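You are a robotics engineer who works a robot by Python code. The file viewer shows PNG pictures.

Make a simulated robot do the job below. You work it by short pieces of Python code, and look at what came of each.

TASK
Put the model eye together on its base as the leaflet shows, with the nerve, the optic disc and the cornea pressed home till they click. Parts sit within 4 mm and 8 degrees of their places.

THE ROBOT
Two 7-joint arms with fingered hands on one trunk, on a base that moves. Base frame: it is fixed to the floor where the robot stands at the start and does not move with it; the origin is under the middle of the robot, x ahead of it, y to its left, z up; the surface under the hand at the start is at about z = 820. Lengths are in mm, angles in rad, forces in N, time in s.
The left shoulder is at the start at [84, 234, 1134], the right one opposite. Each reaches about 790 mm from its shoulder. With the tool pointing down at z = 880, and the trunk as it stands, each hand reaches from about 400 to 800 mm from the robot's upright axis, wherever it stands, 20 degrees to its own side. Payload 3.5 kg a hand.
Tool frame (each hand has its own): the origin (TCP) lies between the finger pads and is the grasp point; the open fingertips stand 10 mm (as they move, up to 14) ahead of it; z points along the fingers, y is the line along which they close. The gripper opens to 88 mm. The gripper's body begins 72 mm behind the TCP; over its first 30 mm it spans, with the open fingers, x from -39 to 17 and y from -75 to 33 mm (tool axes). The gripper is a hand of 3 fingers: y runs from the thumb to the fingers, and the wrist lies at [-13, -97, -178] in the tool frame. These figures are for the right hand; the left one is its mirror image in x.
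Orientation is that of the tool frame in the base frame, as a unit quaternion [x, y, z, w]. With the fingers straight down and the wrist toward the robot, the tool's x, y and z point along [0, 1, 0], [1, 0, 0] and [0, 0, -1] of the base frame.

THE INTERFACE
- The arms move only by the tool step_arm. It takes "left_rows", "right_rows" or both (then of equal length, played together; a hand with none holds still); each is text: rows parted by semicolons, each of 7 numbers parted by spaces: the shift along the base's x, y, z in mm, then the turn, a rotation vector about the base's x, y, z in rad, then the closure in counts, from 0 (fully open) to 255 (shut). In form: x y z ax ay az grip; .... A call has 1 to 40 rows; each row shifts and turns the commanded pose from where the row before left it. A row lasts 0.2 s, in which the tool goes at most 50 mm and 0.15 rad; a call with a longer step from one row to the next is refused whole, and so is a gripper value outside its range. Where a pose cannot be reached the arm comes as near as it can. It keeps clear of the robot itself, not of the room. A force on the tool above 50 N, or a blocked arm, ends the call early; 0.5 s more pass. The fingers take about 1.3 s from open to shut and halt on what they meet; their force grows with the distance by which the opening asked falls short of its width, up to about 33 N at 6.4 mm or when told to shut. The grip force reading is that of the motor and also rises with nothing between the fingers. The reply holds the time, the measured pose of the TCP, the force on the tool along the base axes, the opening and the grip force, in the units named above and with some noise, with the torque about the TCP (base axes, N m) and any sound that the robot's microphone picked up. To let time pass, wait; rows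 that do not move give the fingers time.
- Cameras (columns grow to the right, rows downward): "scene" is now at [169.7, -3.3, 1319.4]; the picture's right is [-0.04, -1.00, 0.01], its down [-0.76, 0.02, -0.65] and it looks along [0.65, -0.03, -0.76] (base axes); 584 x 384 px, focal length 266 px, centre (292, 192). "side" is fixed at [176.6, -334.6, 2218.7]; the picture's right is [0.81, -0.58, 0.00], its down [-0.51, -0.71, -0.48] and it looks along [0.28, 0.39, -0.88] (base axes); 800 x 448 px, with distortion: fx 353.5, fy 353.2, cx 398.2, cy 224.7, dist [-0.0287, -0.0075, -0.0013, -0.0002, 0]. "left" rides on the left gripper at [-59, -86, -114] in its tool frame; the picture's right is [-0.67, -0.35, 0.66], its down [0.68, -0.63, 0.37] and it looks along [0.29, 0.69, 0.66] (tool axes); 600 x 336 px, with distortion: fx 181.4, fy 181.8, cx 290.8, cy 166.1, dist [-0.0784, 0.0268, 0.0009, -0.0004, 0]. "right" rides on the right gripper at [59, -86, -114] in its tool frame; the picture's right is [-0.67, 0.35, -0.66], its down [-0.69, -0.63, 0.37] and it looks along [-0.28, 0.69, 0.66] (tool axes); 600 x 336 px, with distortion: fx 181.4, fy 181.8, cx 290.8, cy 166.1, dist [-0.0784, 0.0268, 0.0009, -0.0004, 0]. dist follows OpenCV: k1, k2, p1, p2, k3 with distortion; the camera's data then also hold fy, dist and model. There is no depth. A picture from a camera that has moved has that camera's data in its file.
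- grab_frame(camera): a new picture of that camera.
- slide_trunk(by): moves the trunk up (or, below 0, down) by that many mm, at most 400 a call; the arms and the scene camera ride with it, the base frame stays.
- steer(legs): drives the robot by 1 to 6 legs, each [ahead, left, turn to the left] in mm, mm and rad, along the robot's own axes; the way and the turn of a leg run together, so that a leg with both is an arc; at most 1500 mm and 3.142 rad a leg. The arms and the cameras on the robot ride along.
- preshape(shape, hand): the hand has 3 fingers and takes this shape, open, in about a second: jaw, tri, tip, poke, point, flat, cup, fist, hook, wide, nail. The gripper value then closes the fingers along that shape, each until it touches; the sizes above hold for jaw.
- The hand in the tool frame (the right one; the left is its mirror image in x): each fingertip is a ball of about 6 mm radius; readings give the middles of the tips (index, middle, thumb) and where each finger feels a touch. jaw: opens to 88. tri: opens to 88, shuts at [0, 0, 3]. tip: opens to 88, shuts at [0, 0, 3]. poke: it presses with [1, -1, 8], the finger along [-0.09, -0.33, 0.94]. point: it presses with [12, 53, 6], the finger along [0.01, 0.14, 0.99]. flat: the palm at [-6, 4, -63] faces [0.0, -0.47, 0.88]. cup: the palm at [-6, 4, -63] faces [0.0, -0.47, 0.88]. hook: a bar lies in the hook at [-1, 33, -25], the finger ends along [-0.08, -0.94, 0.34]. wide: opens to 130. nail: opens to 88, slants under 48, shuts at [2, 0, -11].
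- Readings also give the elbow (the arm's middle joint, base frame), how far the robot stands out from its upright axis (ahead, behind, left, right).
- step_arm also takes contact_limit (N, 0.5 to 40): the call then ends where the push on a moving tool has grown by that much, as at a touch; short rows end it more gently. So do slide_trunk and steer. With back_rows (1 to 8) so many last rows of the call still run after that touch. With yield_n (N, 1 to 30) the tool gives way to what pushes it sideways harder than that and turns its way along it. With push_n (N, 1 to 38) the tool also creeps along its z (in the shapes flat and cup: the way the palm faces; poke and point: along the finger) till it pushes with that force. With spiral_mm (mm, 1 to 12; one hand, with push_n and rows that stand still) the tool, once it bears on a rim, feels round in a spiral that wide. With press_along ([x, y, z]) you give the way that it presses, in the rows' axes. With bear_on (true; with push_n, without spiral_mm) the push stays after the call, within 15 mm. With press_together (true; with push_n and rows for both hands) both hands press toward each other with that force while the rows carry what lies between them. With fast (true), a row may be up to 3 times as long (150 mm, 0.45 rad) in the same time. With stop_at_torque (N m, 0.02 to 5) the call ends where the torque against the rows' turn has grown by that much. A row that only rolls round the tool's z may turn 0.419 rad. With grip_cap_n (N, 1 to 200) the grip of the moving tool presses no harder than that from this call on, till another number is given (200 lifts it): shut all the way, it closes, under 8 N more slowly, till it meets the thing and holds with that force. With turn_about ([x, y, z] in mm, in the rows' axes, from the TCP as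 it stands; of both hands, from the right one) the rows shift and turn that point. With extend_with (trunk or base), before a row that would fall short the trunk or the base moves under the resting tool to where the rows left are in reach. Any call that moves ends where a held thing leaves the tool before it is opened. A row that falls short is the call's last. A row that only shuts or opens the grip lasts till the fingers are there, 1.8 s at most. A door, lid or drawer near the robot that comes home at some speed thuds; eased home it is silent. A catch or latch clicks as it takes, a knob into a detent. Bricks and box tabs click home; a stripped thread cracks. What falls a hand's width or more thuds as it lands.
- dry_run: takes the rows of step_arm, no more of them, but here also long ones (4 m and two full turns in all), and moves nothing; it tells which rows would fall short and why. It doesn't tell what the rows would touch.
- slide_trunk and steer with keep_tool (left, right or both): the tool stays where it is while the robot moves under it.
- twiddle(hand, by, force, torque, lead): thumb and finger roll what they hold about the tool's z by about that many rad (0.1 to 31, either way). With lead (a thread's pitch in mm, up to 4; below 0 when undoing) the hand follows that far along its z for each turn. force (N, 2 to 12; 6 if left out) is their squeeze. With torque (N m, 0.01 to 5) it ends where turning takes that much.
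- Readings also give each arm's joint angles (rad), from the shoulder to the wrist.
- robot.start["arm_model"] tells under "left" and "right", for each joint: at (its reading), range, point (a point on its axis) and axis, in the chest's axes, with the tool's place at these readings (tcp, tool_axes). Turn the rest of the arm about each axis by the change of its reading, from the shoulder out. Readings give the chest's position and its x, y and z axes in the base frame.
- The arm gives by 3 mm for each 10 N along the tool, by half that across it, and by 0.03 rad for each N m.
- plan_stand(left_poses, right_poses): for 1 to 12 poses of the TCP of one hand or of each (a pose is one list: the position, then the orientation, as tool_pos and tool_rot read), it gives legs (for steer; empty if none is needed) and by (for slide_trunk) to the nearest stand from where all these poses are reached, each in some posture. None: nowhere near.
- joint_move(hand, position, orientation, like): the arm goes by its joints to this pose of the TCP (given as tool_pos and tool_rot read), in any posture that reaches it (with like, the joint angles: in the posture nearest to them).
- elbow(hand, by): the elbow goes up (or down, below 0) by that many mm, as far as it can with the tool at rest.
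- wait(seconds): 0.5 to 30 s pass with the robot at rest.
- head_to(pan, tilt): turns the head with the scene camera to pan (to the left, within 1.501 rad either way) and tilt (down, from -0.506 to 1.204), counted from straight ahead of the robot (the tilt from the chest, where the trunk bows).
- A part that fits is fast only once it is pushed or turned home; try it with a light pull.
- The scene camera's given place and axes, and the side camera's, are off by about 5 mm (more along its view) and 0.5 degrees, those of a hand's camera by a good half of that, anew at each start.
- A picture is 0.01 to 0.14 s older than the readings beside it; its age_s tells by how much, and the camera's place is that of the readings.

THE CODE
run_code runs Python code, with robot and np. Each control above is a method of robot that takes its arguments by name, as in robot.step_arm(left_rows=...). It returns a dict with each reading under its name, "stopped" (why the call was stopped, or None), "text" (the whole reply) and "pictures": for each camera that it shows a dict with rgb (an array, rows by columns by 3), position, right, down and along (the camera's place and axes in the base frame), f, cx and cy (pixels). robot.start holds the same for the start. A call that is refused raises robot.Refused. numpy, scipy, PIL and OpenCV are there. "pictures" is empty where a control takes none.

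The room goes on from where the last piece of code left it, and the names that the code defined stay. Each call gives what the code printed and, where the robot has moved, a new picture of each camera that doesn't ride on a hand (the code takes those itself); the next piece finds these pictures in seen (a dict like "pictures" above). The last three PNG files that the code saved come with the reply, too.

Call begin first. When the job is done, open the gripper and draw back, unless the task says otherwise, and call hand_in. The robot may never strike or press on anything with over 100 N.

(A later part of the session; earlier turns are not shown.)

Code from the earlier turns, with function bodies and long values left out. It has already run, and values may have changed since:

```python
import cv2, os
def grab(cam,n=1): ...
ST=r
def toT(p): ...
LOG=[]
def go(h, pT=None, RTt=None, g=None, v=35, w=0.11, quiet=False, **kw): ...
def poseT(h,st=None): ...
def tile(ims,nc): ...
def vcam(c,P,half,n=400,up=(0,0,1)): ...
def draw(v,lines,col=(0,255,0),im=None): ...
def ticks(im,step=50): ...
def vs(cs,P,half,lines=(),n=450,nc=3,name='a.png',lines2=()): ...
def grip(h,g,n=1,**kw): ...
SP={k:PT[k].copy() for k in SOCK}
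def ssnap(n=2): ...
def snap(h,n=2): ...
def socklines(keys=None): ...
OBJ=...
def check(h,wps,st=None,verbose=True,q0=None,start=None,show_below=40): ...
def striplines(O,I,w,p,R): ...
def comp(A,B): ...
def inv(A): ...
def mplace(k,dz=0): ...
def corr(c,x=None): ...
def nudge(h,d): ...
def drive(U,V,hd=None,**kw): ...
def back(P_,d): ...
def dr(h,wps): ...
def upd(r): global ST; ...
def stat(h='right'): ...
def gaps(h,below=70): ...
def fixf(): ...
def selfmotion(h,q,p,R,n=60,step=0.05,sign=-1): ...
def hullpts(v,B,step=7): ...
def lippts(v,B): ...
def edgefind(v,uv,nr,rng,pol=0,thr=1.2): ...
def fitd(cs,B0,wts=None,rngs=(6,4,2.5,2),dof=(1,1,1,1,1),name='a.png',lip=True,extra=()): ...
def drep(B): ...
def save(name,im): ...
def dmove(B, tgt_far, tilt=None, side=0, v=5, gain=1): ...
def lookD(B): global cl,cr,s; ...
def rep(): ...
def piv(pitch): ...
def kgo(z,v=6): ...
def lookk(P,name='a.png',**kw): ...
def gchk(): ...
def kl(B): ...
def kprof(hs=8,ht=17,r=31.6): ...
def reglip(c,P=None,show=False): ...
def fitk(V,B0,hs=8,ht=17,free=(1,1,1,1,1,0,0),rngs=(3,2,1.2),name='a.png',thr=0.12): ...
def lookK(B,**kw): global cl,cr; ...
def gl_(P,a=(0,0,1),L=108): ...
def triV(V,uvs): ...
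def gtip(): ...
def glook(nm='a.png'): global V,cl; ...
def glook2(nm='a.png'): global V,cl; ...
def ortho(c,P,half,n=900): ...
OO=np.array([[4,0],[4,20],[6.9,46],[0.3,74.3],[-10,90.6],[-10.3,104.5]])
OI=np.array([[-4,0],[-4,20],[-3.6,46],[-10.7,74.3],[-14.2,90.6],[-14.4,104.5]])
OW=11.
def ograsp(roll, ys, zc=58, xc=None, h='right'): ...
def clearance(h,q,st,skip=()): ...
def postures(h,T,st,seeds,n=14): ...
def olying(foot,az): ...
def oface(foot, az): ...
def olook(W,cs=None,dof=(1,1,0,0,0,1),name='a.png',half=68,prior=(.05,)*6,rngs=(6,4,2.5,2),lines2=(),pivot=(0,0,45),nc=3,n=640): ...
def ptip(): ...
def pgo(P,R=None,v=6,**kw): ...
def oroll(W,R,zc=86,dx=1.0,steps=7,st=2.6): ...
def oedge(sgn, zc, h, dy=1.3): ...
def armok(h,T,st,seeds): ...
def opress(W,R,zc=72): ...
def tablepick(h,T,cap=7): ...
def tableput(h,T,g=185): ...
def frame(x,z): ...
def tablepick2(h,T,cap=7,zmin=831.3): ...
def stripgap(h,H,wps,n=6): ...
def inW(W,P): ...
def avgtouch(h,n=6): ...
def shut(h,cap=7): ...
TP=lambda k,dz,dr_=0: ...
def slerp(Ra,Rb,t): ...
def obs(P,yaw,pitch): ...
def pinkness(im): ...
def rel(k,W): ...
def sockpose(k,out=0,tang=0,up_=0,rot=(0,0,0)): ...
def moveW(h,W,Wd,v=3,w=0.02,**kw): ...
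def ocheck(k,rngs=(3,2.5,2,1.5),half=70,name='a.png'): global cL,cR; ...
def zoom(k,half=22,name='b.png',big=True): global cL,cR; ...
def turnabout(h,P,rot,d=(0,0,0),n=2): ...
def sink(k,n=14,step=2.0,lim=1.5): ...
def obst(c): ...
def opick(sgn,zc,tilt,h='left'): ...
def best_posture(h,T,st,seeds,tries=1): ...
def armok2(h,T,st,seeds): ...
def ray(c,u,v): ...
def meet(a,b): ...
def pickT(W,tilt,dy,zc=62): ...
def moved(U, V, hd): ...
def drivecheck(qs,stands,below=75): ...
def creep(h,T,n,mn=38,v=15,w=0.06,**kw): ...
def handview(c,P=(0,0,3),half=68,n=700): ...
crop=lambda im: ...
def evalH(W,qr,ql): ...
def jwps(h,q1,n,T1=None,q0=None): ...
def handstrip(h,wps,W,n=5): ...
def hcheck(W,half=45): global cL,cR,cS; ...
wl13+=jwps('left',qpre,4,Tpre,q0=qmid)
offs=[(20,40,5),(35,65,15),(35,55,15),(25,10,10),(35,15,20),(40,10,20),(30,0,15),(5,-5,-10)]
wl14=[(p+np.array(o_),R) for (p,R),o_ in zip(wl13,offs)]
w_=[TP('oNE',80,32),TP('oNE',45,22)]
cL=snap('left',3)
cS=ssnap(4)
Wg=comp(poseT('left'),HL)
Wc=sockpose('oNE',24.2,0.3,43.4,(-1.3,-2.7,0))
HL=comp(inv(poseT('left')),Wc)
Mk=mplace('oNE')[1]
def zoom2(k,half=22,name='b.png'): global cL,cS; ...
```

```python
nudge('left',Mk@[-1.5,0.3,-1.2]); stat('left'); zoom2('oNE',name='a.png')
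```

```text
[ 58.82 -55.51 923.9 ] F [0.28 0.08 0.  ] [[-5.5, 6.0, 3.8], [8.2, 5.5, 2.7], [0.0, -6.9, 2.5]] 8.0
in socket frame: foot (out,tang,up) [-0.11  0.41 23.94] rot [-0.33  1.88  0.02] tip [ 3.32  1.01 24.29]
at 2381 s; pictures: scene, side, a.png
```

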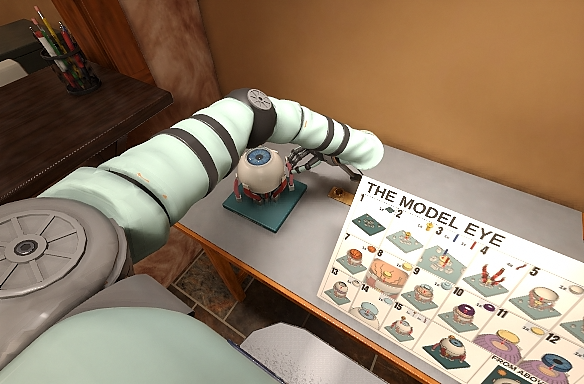

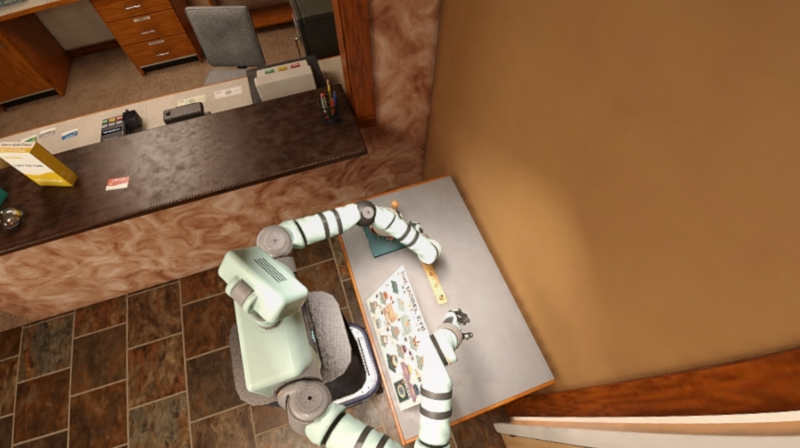

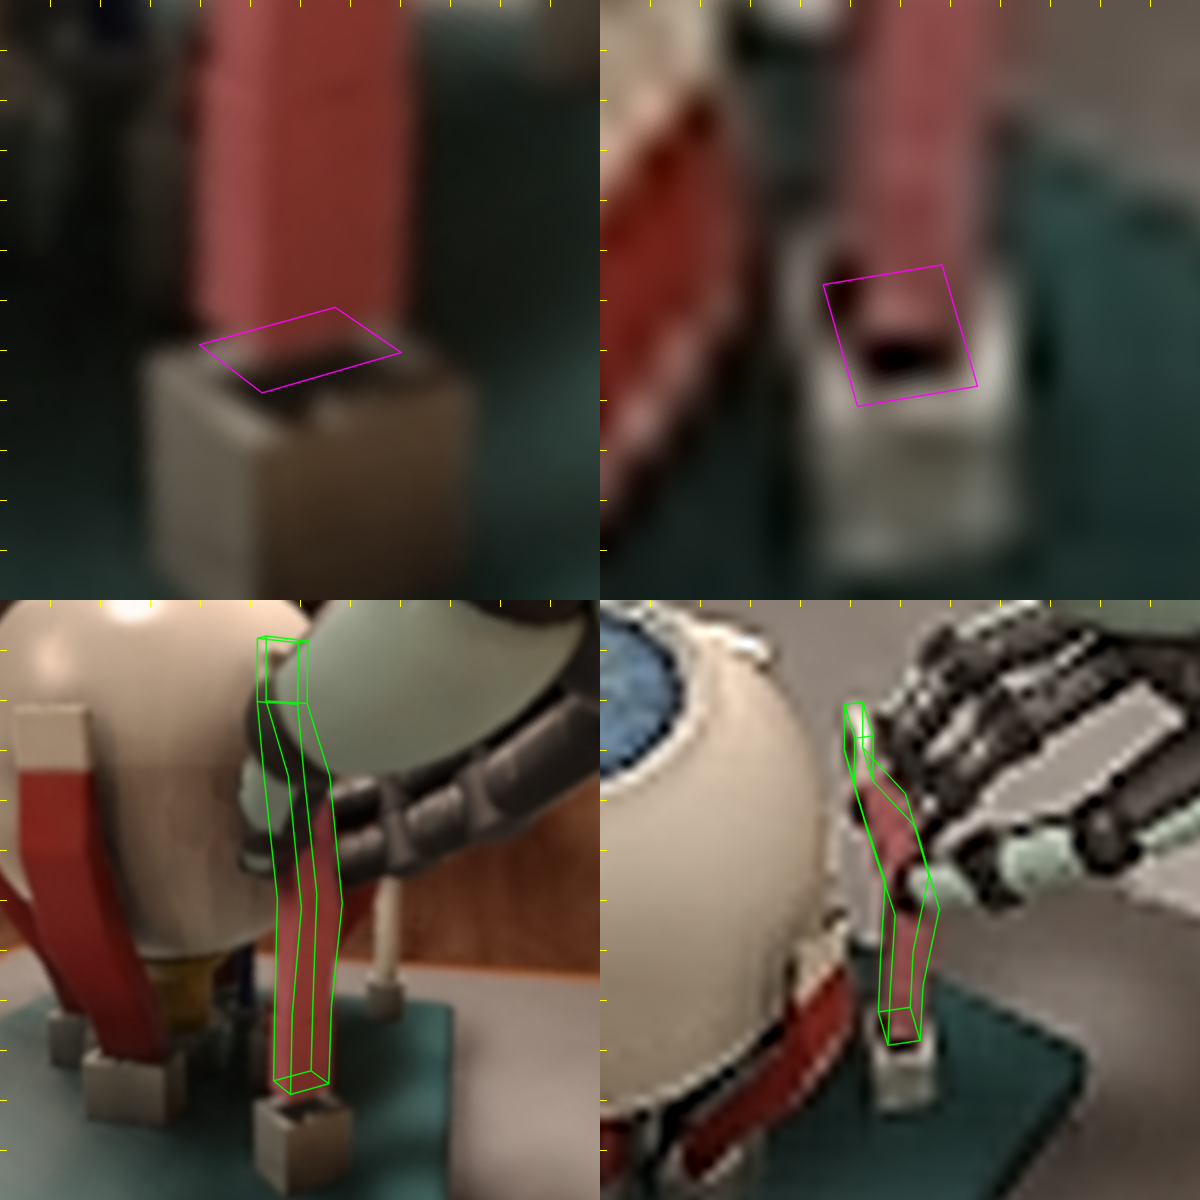

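```python
nudge('left',Mk@[0.1,0.7,-1.2]); F0=toT(ST['left_mean force'])
for i in range(5):
    nudge('left',[0,0,-1.4]); F=toT(ST['left_mean force']); print(comp(inv(mplace('oNE')),comp(poseT('left'),HL))[0],F@Mk)
    if np.linalg.norm(F-F0)>1.3: break
zoom2('oNE',name='a.png')
```

```text
[ 1.15  1.72 19.75] [-0.09 -0.11 -0.39]
[ 0.53  1.85 19.65] [ 0.33 -0.33 -0.25]
[-0.95  1.15 18.15] [ 0.26  0.14 -0.24]
[-0.26  1.33 17.55] [ 0.11  0.77 -0.66]
[ 0.22  1.17 15.35] [ 0.48 -0.36  0.12]
in socket frame: foot (out,tang,up) [ 0.22  1.17 15.35] rot [-0.34  2.    0.14] tip [ 3.87  1.76 15.72]
at 2385 s; pictures: scene, side, a.png
```

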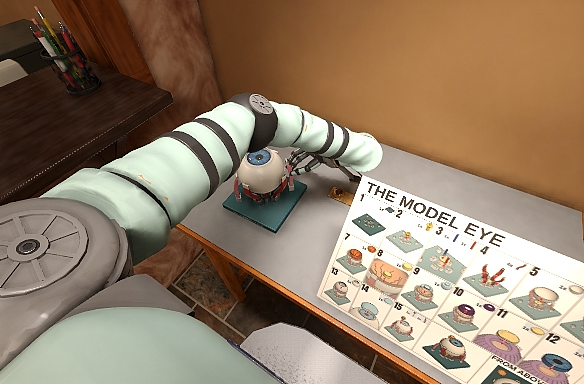

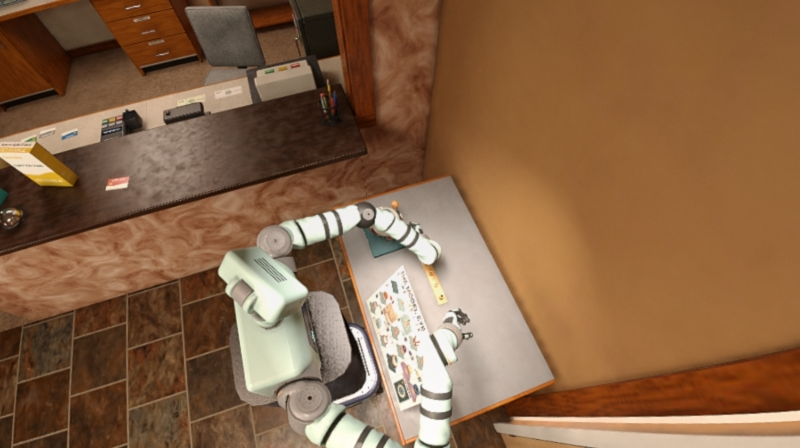

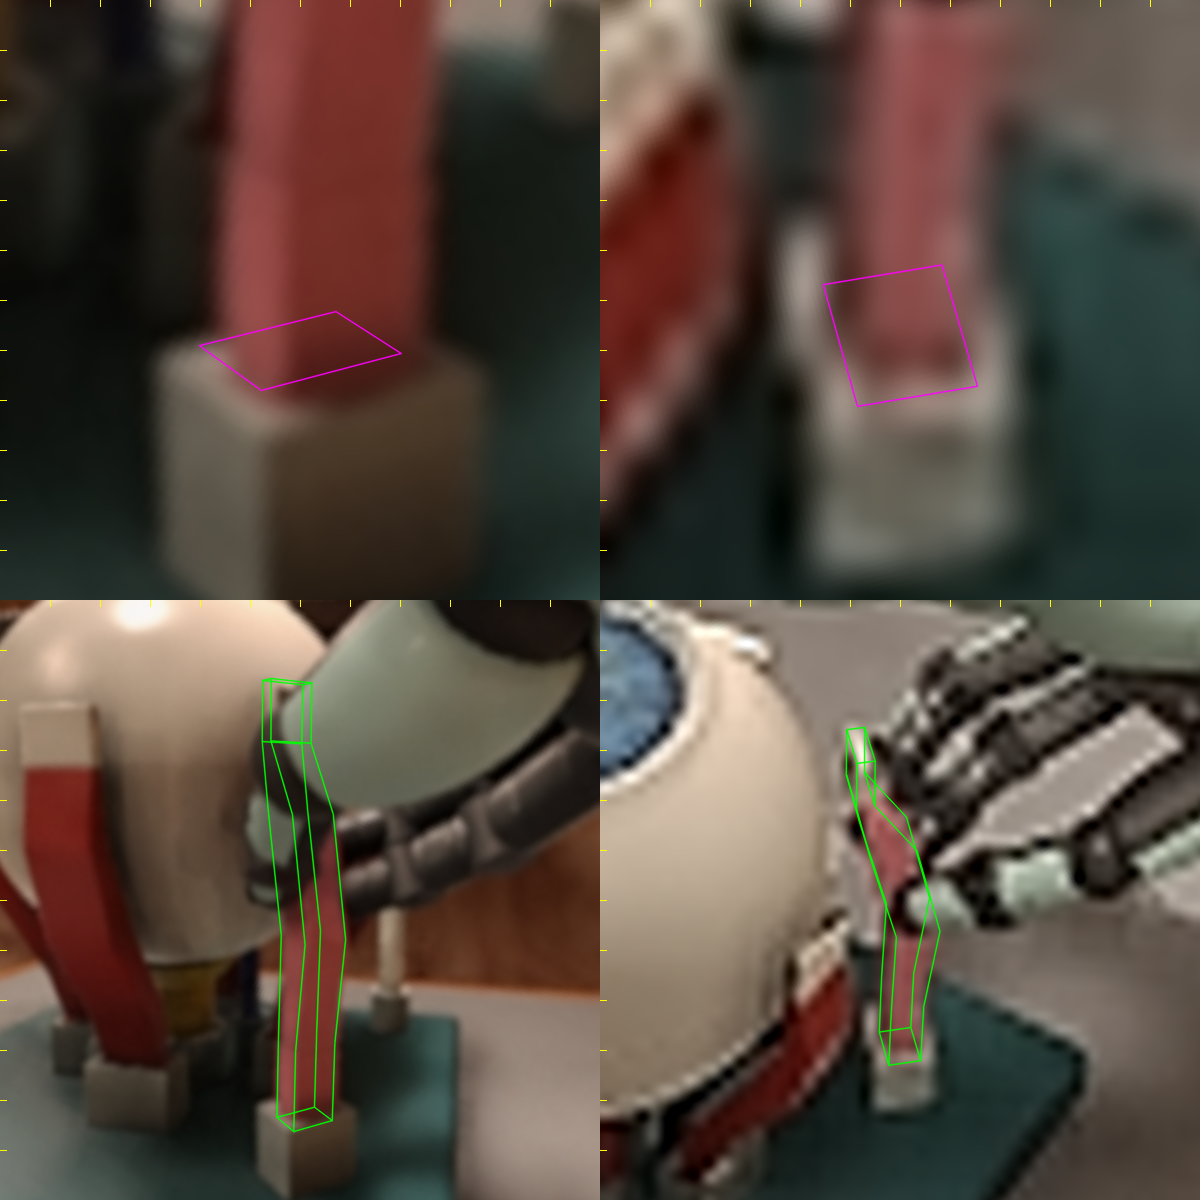

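```python
sink('oNE'); zoom2('oNE',name='a.png'); print(gaps('left',70))
```

```text
[-0.48  2.15 11.75] [0.16 0.15 0.18] 8.5
[ 0.27 -0.13 11.55] [0.14 0.04 0.11] 8.5
[0.91 1.89 8.84] [ 0.05  0.34 -0.26] 8.5
[0.31 0.86 7.84] [ 0.01  0.14 -0.53] 8.5
[-0.23  1.52  5.34] [ 0.11  0.32 -0.1 ] 8.5
[0.22 1.11 3.45] [ 0.58  0.2  -0.34] 8.5
[0.22 1.67 1.56] [ 0.14  0.29 -0.08] 8.5
[0.3  1.4  1.16] [-0.35  0.18  0.6 ] 8.5
[0.38 1.35 0.96] [-0.33 -0.07  1.38] 8.5
in socket frame: foot (out,tang,up) [0.38 1.35 0.96] rot [-0.29  2.02  0.  ] tip [4.07 1.88 1.32]
{'leaflet': (55, 'fore'), 'sock': (29, 'finger'), 'mE': (29, 'finger'), 'mN': (27, 'finger'), 'eye': (11, 'finger')}
at 2392 s; pictures: scene, side, a.png
```

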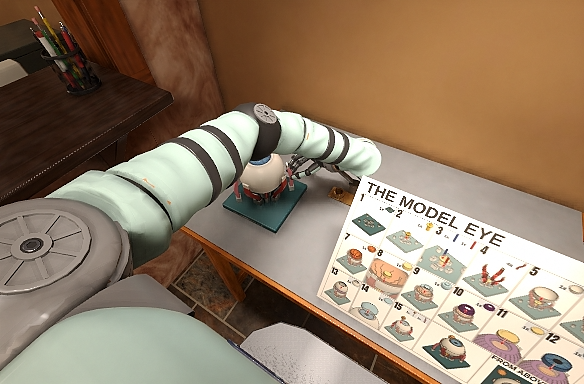

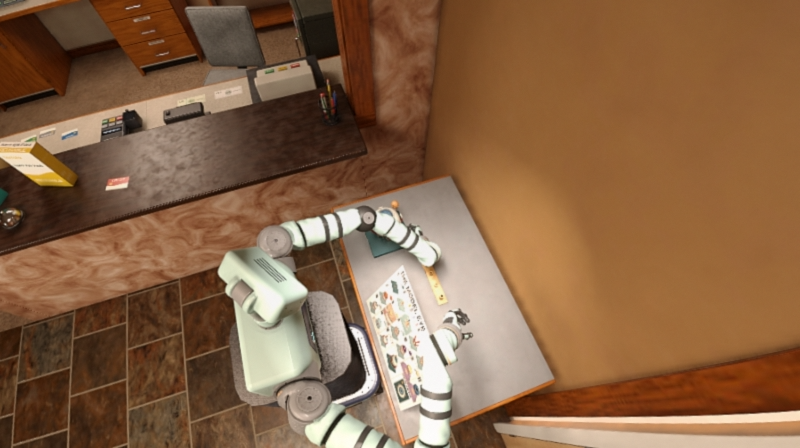

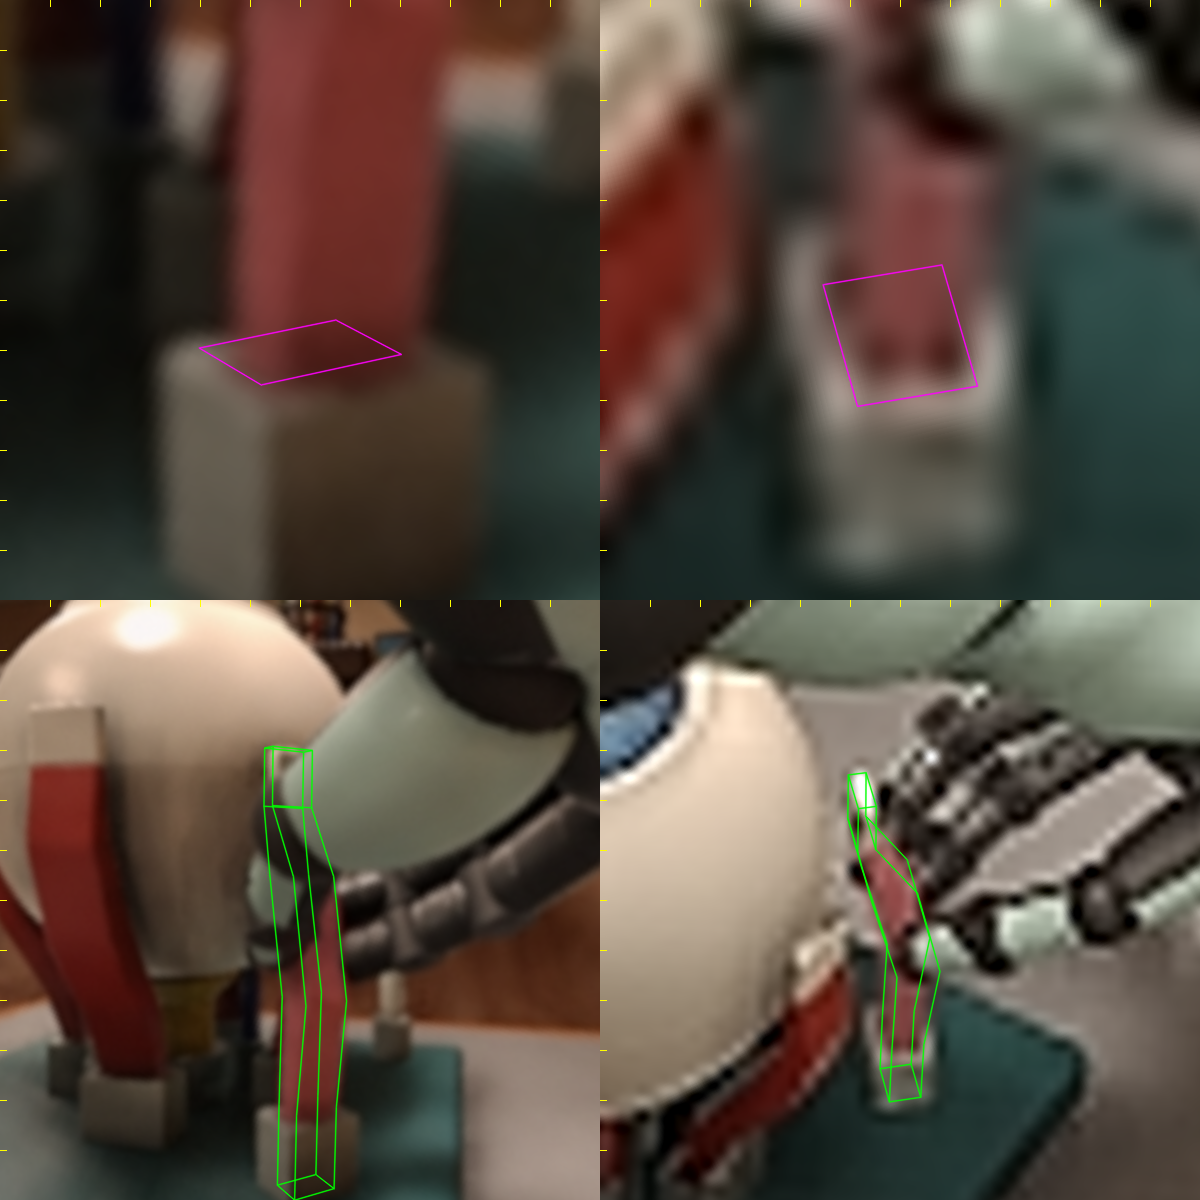

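```python
nudge('left',[0,0,0.6]); grip('left',190,4); stat('left')
TLn=poseT('left'); w_=[(back(TLn,30)[0]+[0,0,22],TLn[1])]; check('left',w_,show_below=70); assert dr('left',w_)
go('left',*back(TLn,18),v=5,contact_limit=2.5,quiet=True); go('left',*w_[0],v=6,contact_limit=2.5,quiet=True); stat('left'); print(gaps('left',70))
cL=snap('left',3); cS=ssnap(5)
vs([cL,cS],SP['oNE']+[0,0,35],75,lines=striplines(OO,OI,OW,*mplace('oNE')),n=900)
```

```text
[ 59.43 -54.39 899.9 ] F [-0.02  0.08  0.43] None 21.1
[534. 346. 938.] ik 0.001 {'leaflet': (54, 'fore'), 'sock': (39, 'finger'), 'mE': (33, 'finger'), 'mN': (27, 'finger'), 'eye': (17, 'finger')} elb [ 358.  317. 1189.] q [ 1.43  0.44 -1.8   0.89  2.01 -2.42  2.15]
every row is in reach
[ 79.26 -70.76 938.2 ] F [ 0.41  0.74 -0.4 ] None 21.1
{'leaflet': (53, 'fore'), 'sock': (68, 'finger'), 'mE': (46, 'finger'), 'mN': (41, 'finger'), 'eye': (31, 'finger')}
at 2398 s; pictures: scene, side, a.png
```

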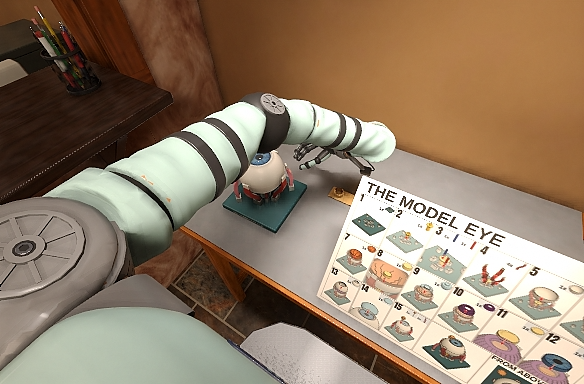

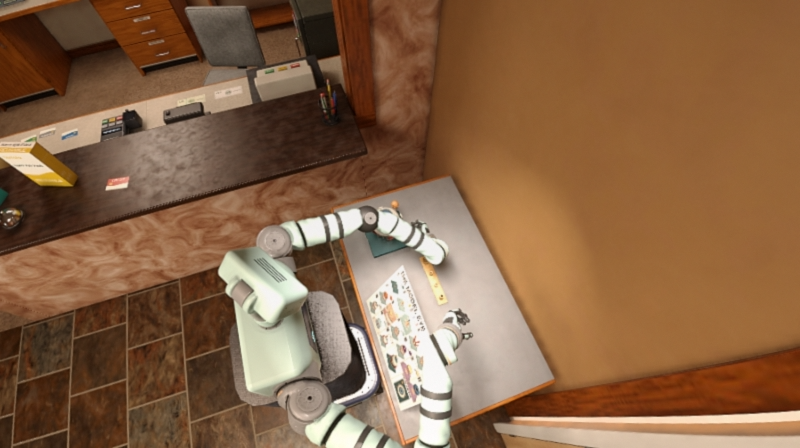

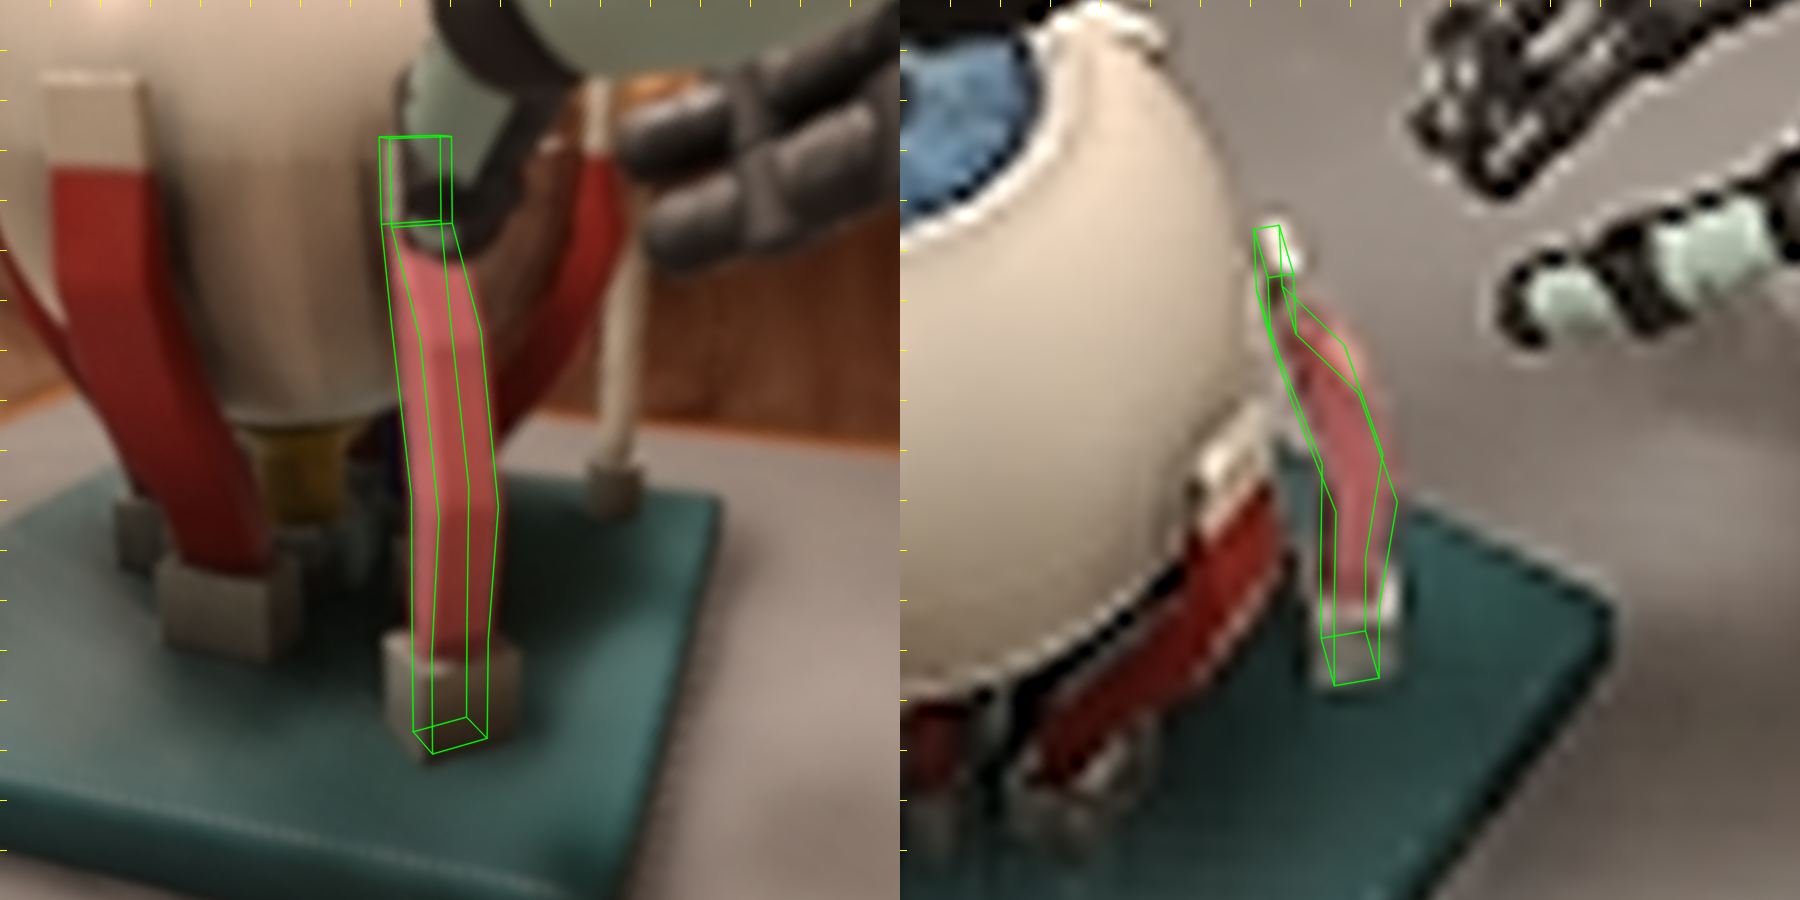

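```python
PINK=['oSW','oNE']; OBJ['poNE']=OBJ.get('mS')
shots=[]
w_=[TP('oNE',90,45),wl14[7],wl14[6],wl14[5],wl14[4]]
o=check('left',w_,show_below=70); assert dr('left',w_)
for i,x_ in enumerate(w_):
    creep('left',x_,1,v=16,w=0.075,mn=30); shots.append(snap('left',3))
cS=ssnap(4)
V=[vcam(corr(c),np.array([456,418,920.]),125,600) for c in shots+[cS]]
save('a.png',tile([v['rgb'] for v in V],3))
```

```text
[545. 332. 990.] ik 0.002 {'leaflet': (57, 'fore'), 'mE': (53, 'finger'), 'mN': (47, 'finger'), 'eye': (40, 'finger'), 'poNE': (33, 'finger')} elb [ 363.  317. 1225.] q [ 1.54  0.48 -1.81  0.96  2.13 -2.5   2.21]
[ 550.  330. 1030.] ik 0.000 {} elb [ 363.  327. 1256.] q [ 1.62  0.54 -1.79  1.02  2.22 -2.53  2.22]
[ 547.  295. 1017.] ik 0.000 {} elb [ 359.  350. 1236.] q [ 1.51  0.6  -1.45  1.01  2.13 -2.39  1.71]
[ 548.  275. 1019.] ik 0.000 {} elb [ 347.  386. 1219.] q [ 1.39  0.69 -1.16  1.1   2.08 -2.2   1.24]
[ 552.  268. 1042.] ik 0.000 {} elb [ 325.  432. 1203.] q [ 1.25  0.81 -0.89  1.28  2.03 -1.99  0.83]
every row is in reach
[544. 331. 989.] [ 1.55  0.48 -1.82  0.98  2.14 -2.49  2.22] [ 362.  318. 1230.] {'leaflet': (67, 'fore'), 'mE': (68, 'finger'), 'mN': (70, 'finger'), 'eye': (61, 'finger'), 'poNE': (59, 'finger')} 1234.9
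[ 549.  330. 1030.] [ 1.63  0.55 -1.81  1.04  2.21 -2.51  2.21] [ 361.  328. 1260.] {} 1234.9
[ 549.  294. 1017.] [ 1.53  0.59 -1.49  0.99  2.15 -2.36  1.68] [ 358.  346. 1242.] {} 1235.5
[ 548.  276. 1018.] [ 1.42  0.71 -1.22  1.11  2.09 -2.15  1.23] [ 346.  390. 1229.] {} 1235.5
[ 553.  267. 1043.] [ 1.29  0.84 -0.96  1.29  2.05 -1.93  0.81] [ 322.  439. 1215.] {} 1235.5
at 2406 s; pictures: scene, side, a.png
```

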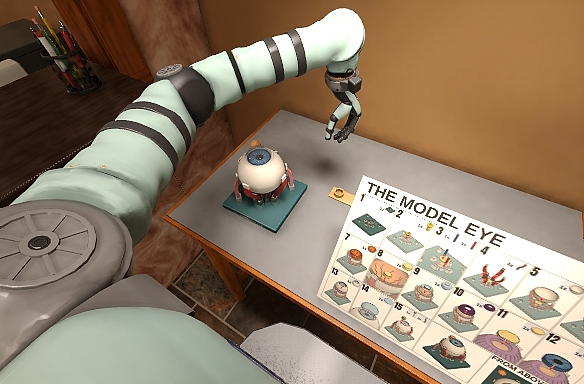

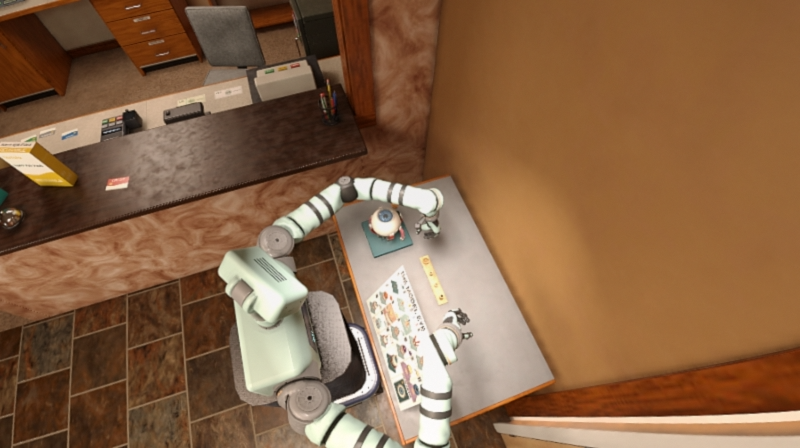

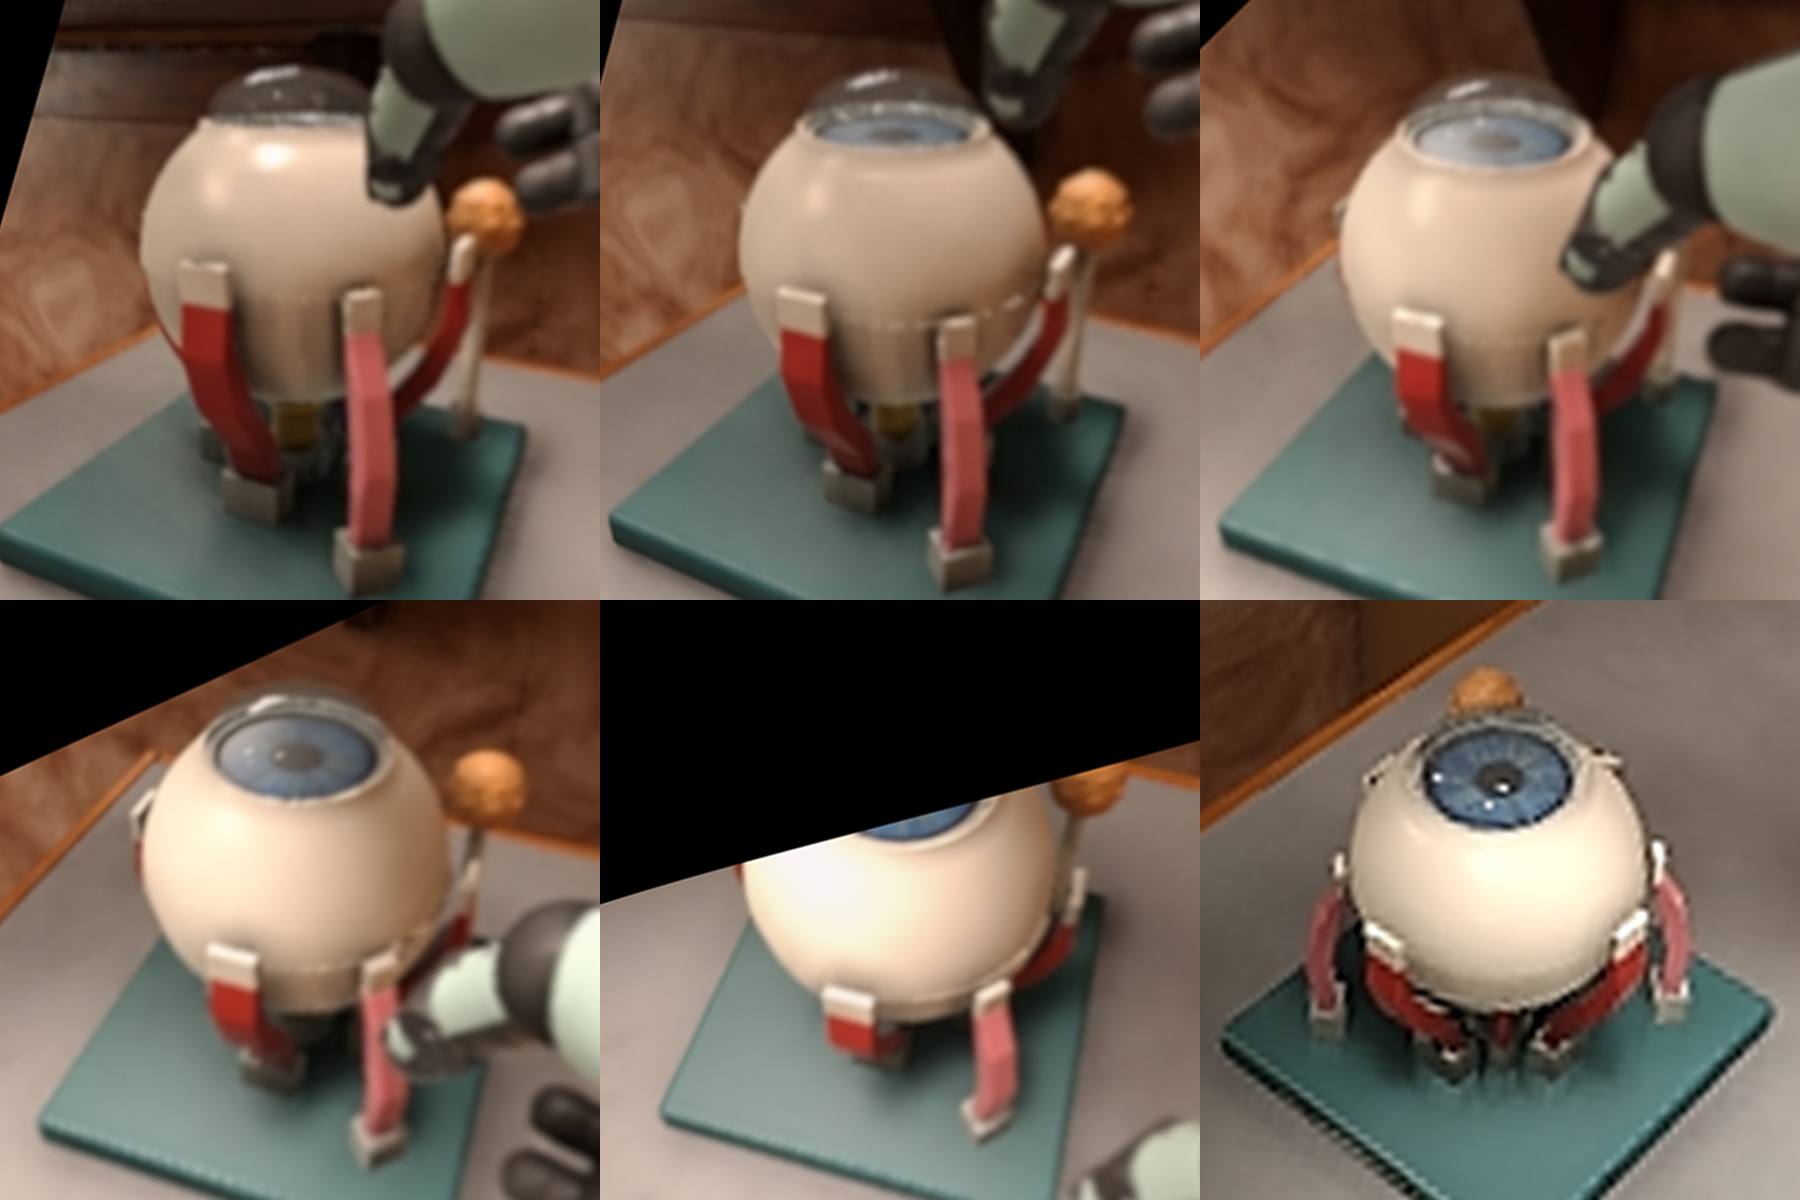

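```python
w_=[(np.array([555,275,1130.]),wl14[3][1]),(np.array([510,270,1200.]),wl14[2][1])]
o=check('left',w_,show_below=80); assert dr('left',w_)
for x_ in w_: creep('left',x_,1,v=20,w=0.08,mn=45)
grip('left',0,8); grip('right',0,8)
drivecheck({h:ST[h+'_joint angles'] for h in ('left','right')},[(-50,52,0),(-120,52,0)],below=80)
drive(-120,52,None); upd(robot.head_to(pan=0.3,tilt=0.85)); upd(robot.wait(seconds=3))
print(ST['left_opening'],ST['right_opening'],gaps('left',120),gaps('right',120),poseT('left')[0],poseT('right')[0])
s0=robot.start['pictures']['side']['rgb']; s1=grab('side',3)['rgb']
big=lambda im:cv2.resize(np.clip(np.asarray(im)[40:448,0:620],0,255).astype(np.uint8),None,fx=1.6,fy=1.6,interpolation=cv2.INTER_LINEAR)
save('a.png',tile([big(s0),big(s1)],2))
cS=ssnap(5); vs([cS],np.array([456,418,915.]),130,n=800,name='b.png')
print([ (round(L_['time']),L_[k]) for L_ in LOG for k in L_ if 'sound' in k.lower() or 'heard' in k.lower()])
```

```text
[ 555.  275. 1130.] ik 0.000 {} elb [ 294.  483. 1224.] q [ 1.21  1.   -0.69  1.5   2.08 -1.78  0.47]
[ 510.  270. 1200.] ik 0.000 {} elb [ 266.  512. 1216.] q [ 1.09  1.09 -0.4   1.63  2.37 -1.77  0.02]
every row is in reach
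[ 555.  276. 1131.] [ 1.23  1.   -0.7   1.48  2.09 -1.79  0.47] [ 296.  479. 1229.] {} 1235.6
[ 509.  269. 1199.] [ 1.09  1.09 -0.41  1.63  2.37 -1.75  0.01] [ 266.  509. 1213.] {} 1235.6
(-50, 52, 0) {'left': {}, 'right': {}} [ 199.  511. 1217.] [ 439.  271. 1202.]
(-120, 52, 0) {'left': {}, 'right': {}} [ 129.  511. 1217.] [ 369.  271. 1202.]
robot [-123.67   55.75   -0.16]  ['stops so far: 1']
82.0 81.4 {} {} [ 373.75  268.66 1200.  ] [ 377.85 -135.22 1242.7 ]
[(160, 'snap'), (1173, 'snap'), (1807, 'snap')]
at 2429 s; pictures: scene, side, a.png, b.png
```

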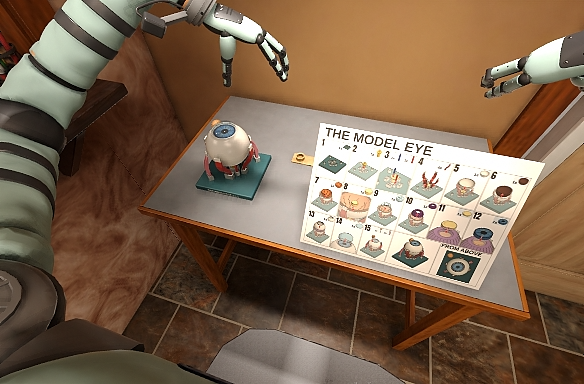

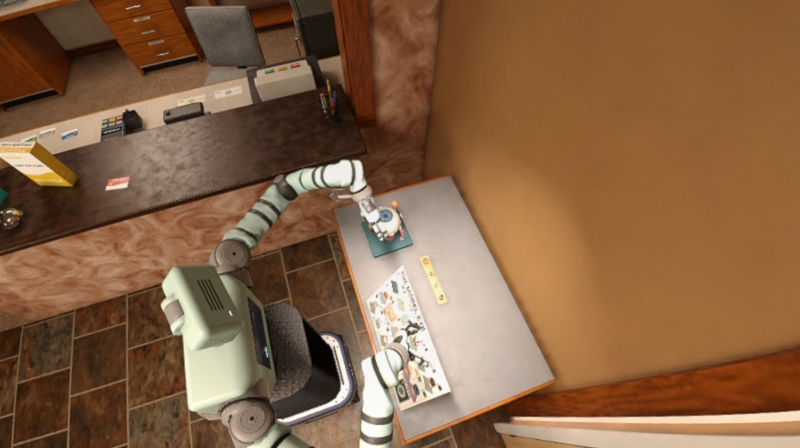

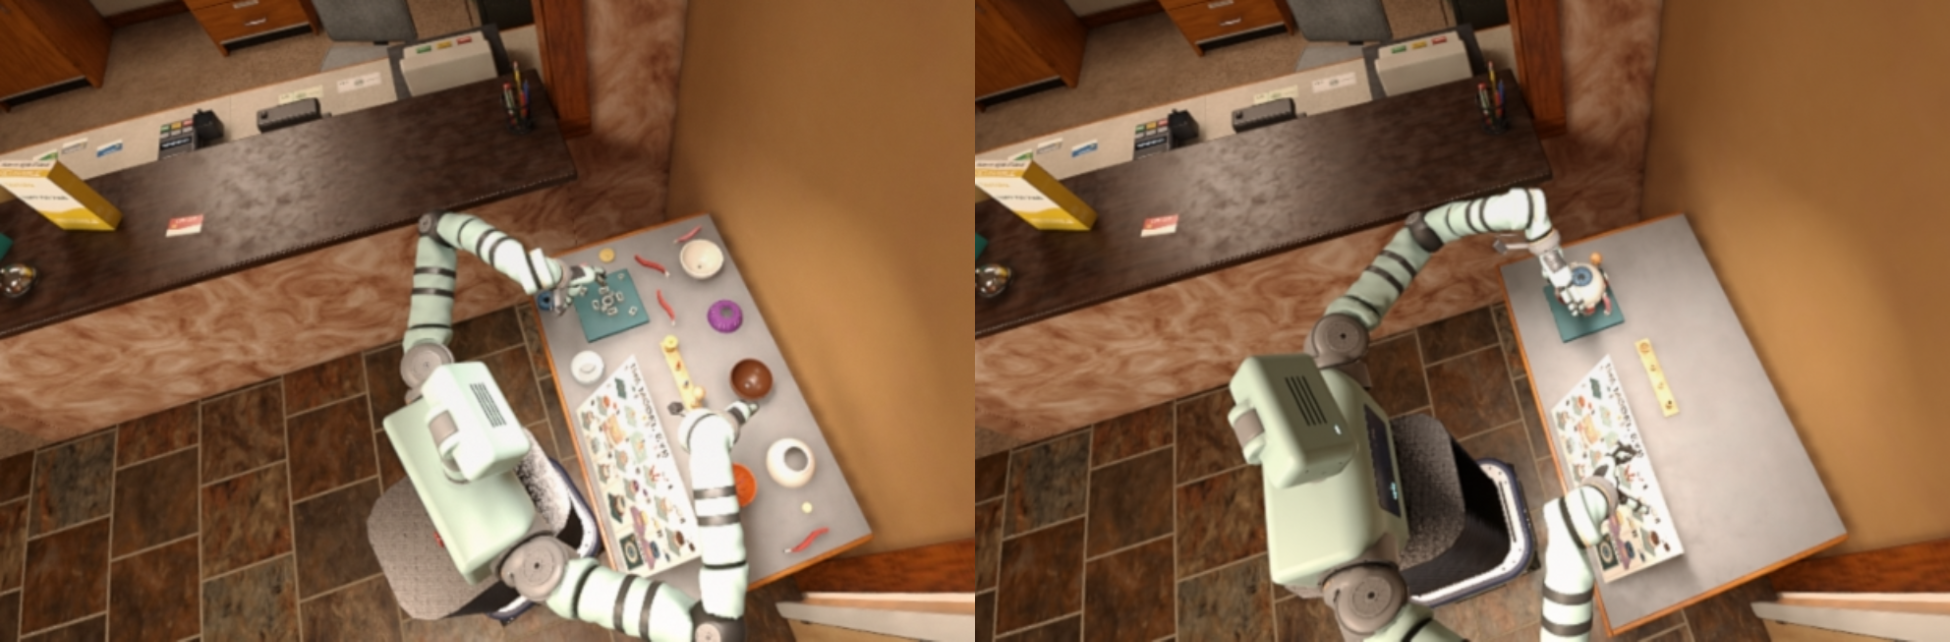

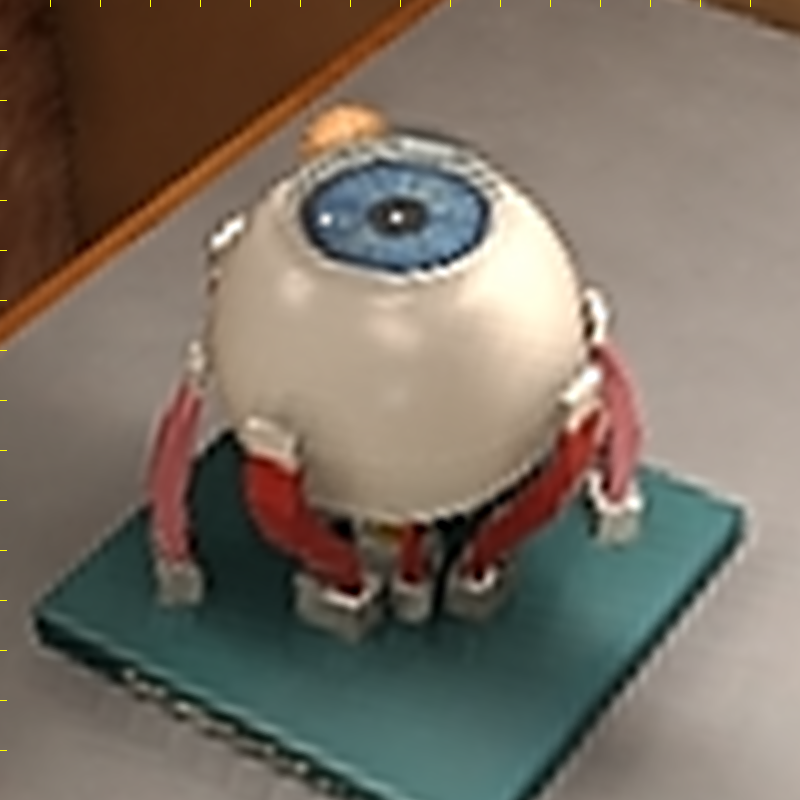

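Request:
hand_in()

```text
Handed in.
```

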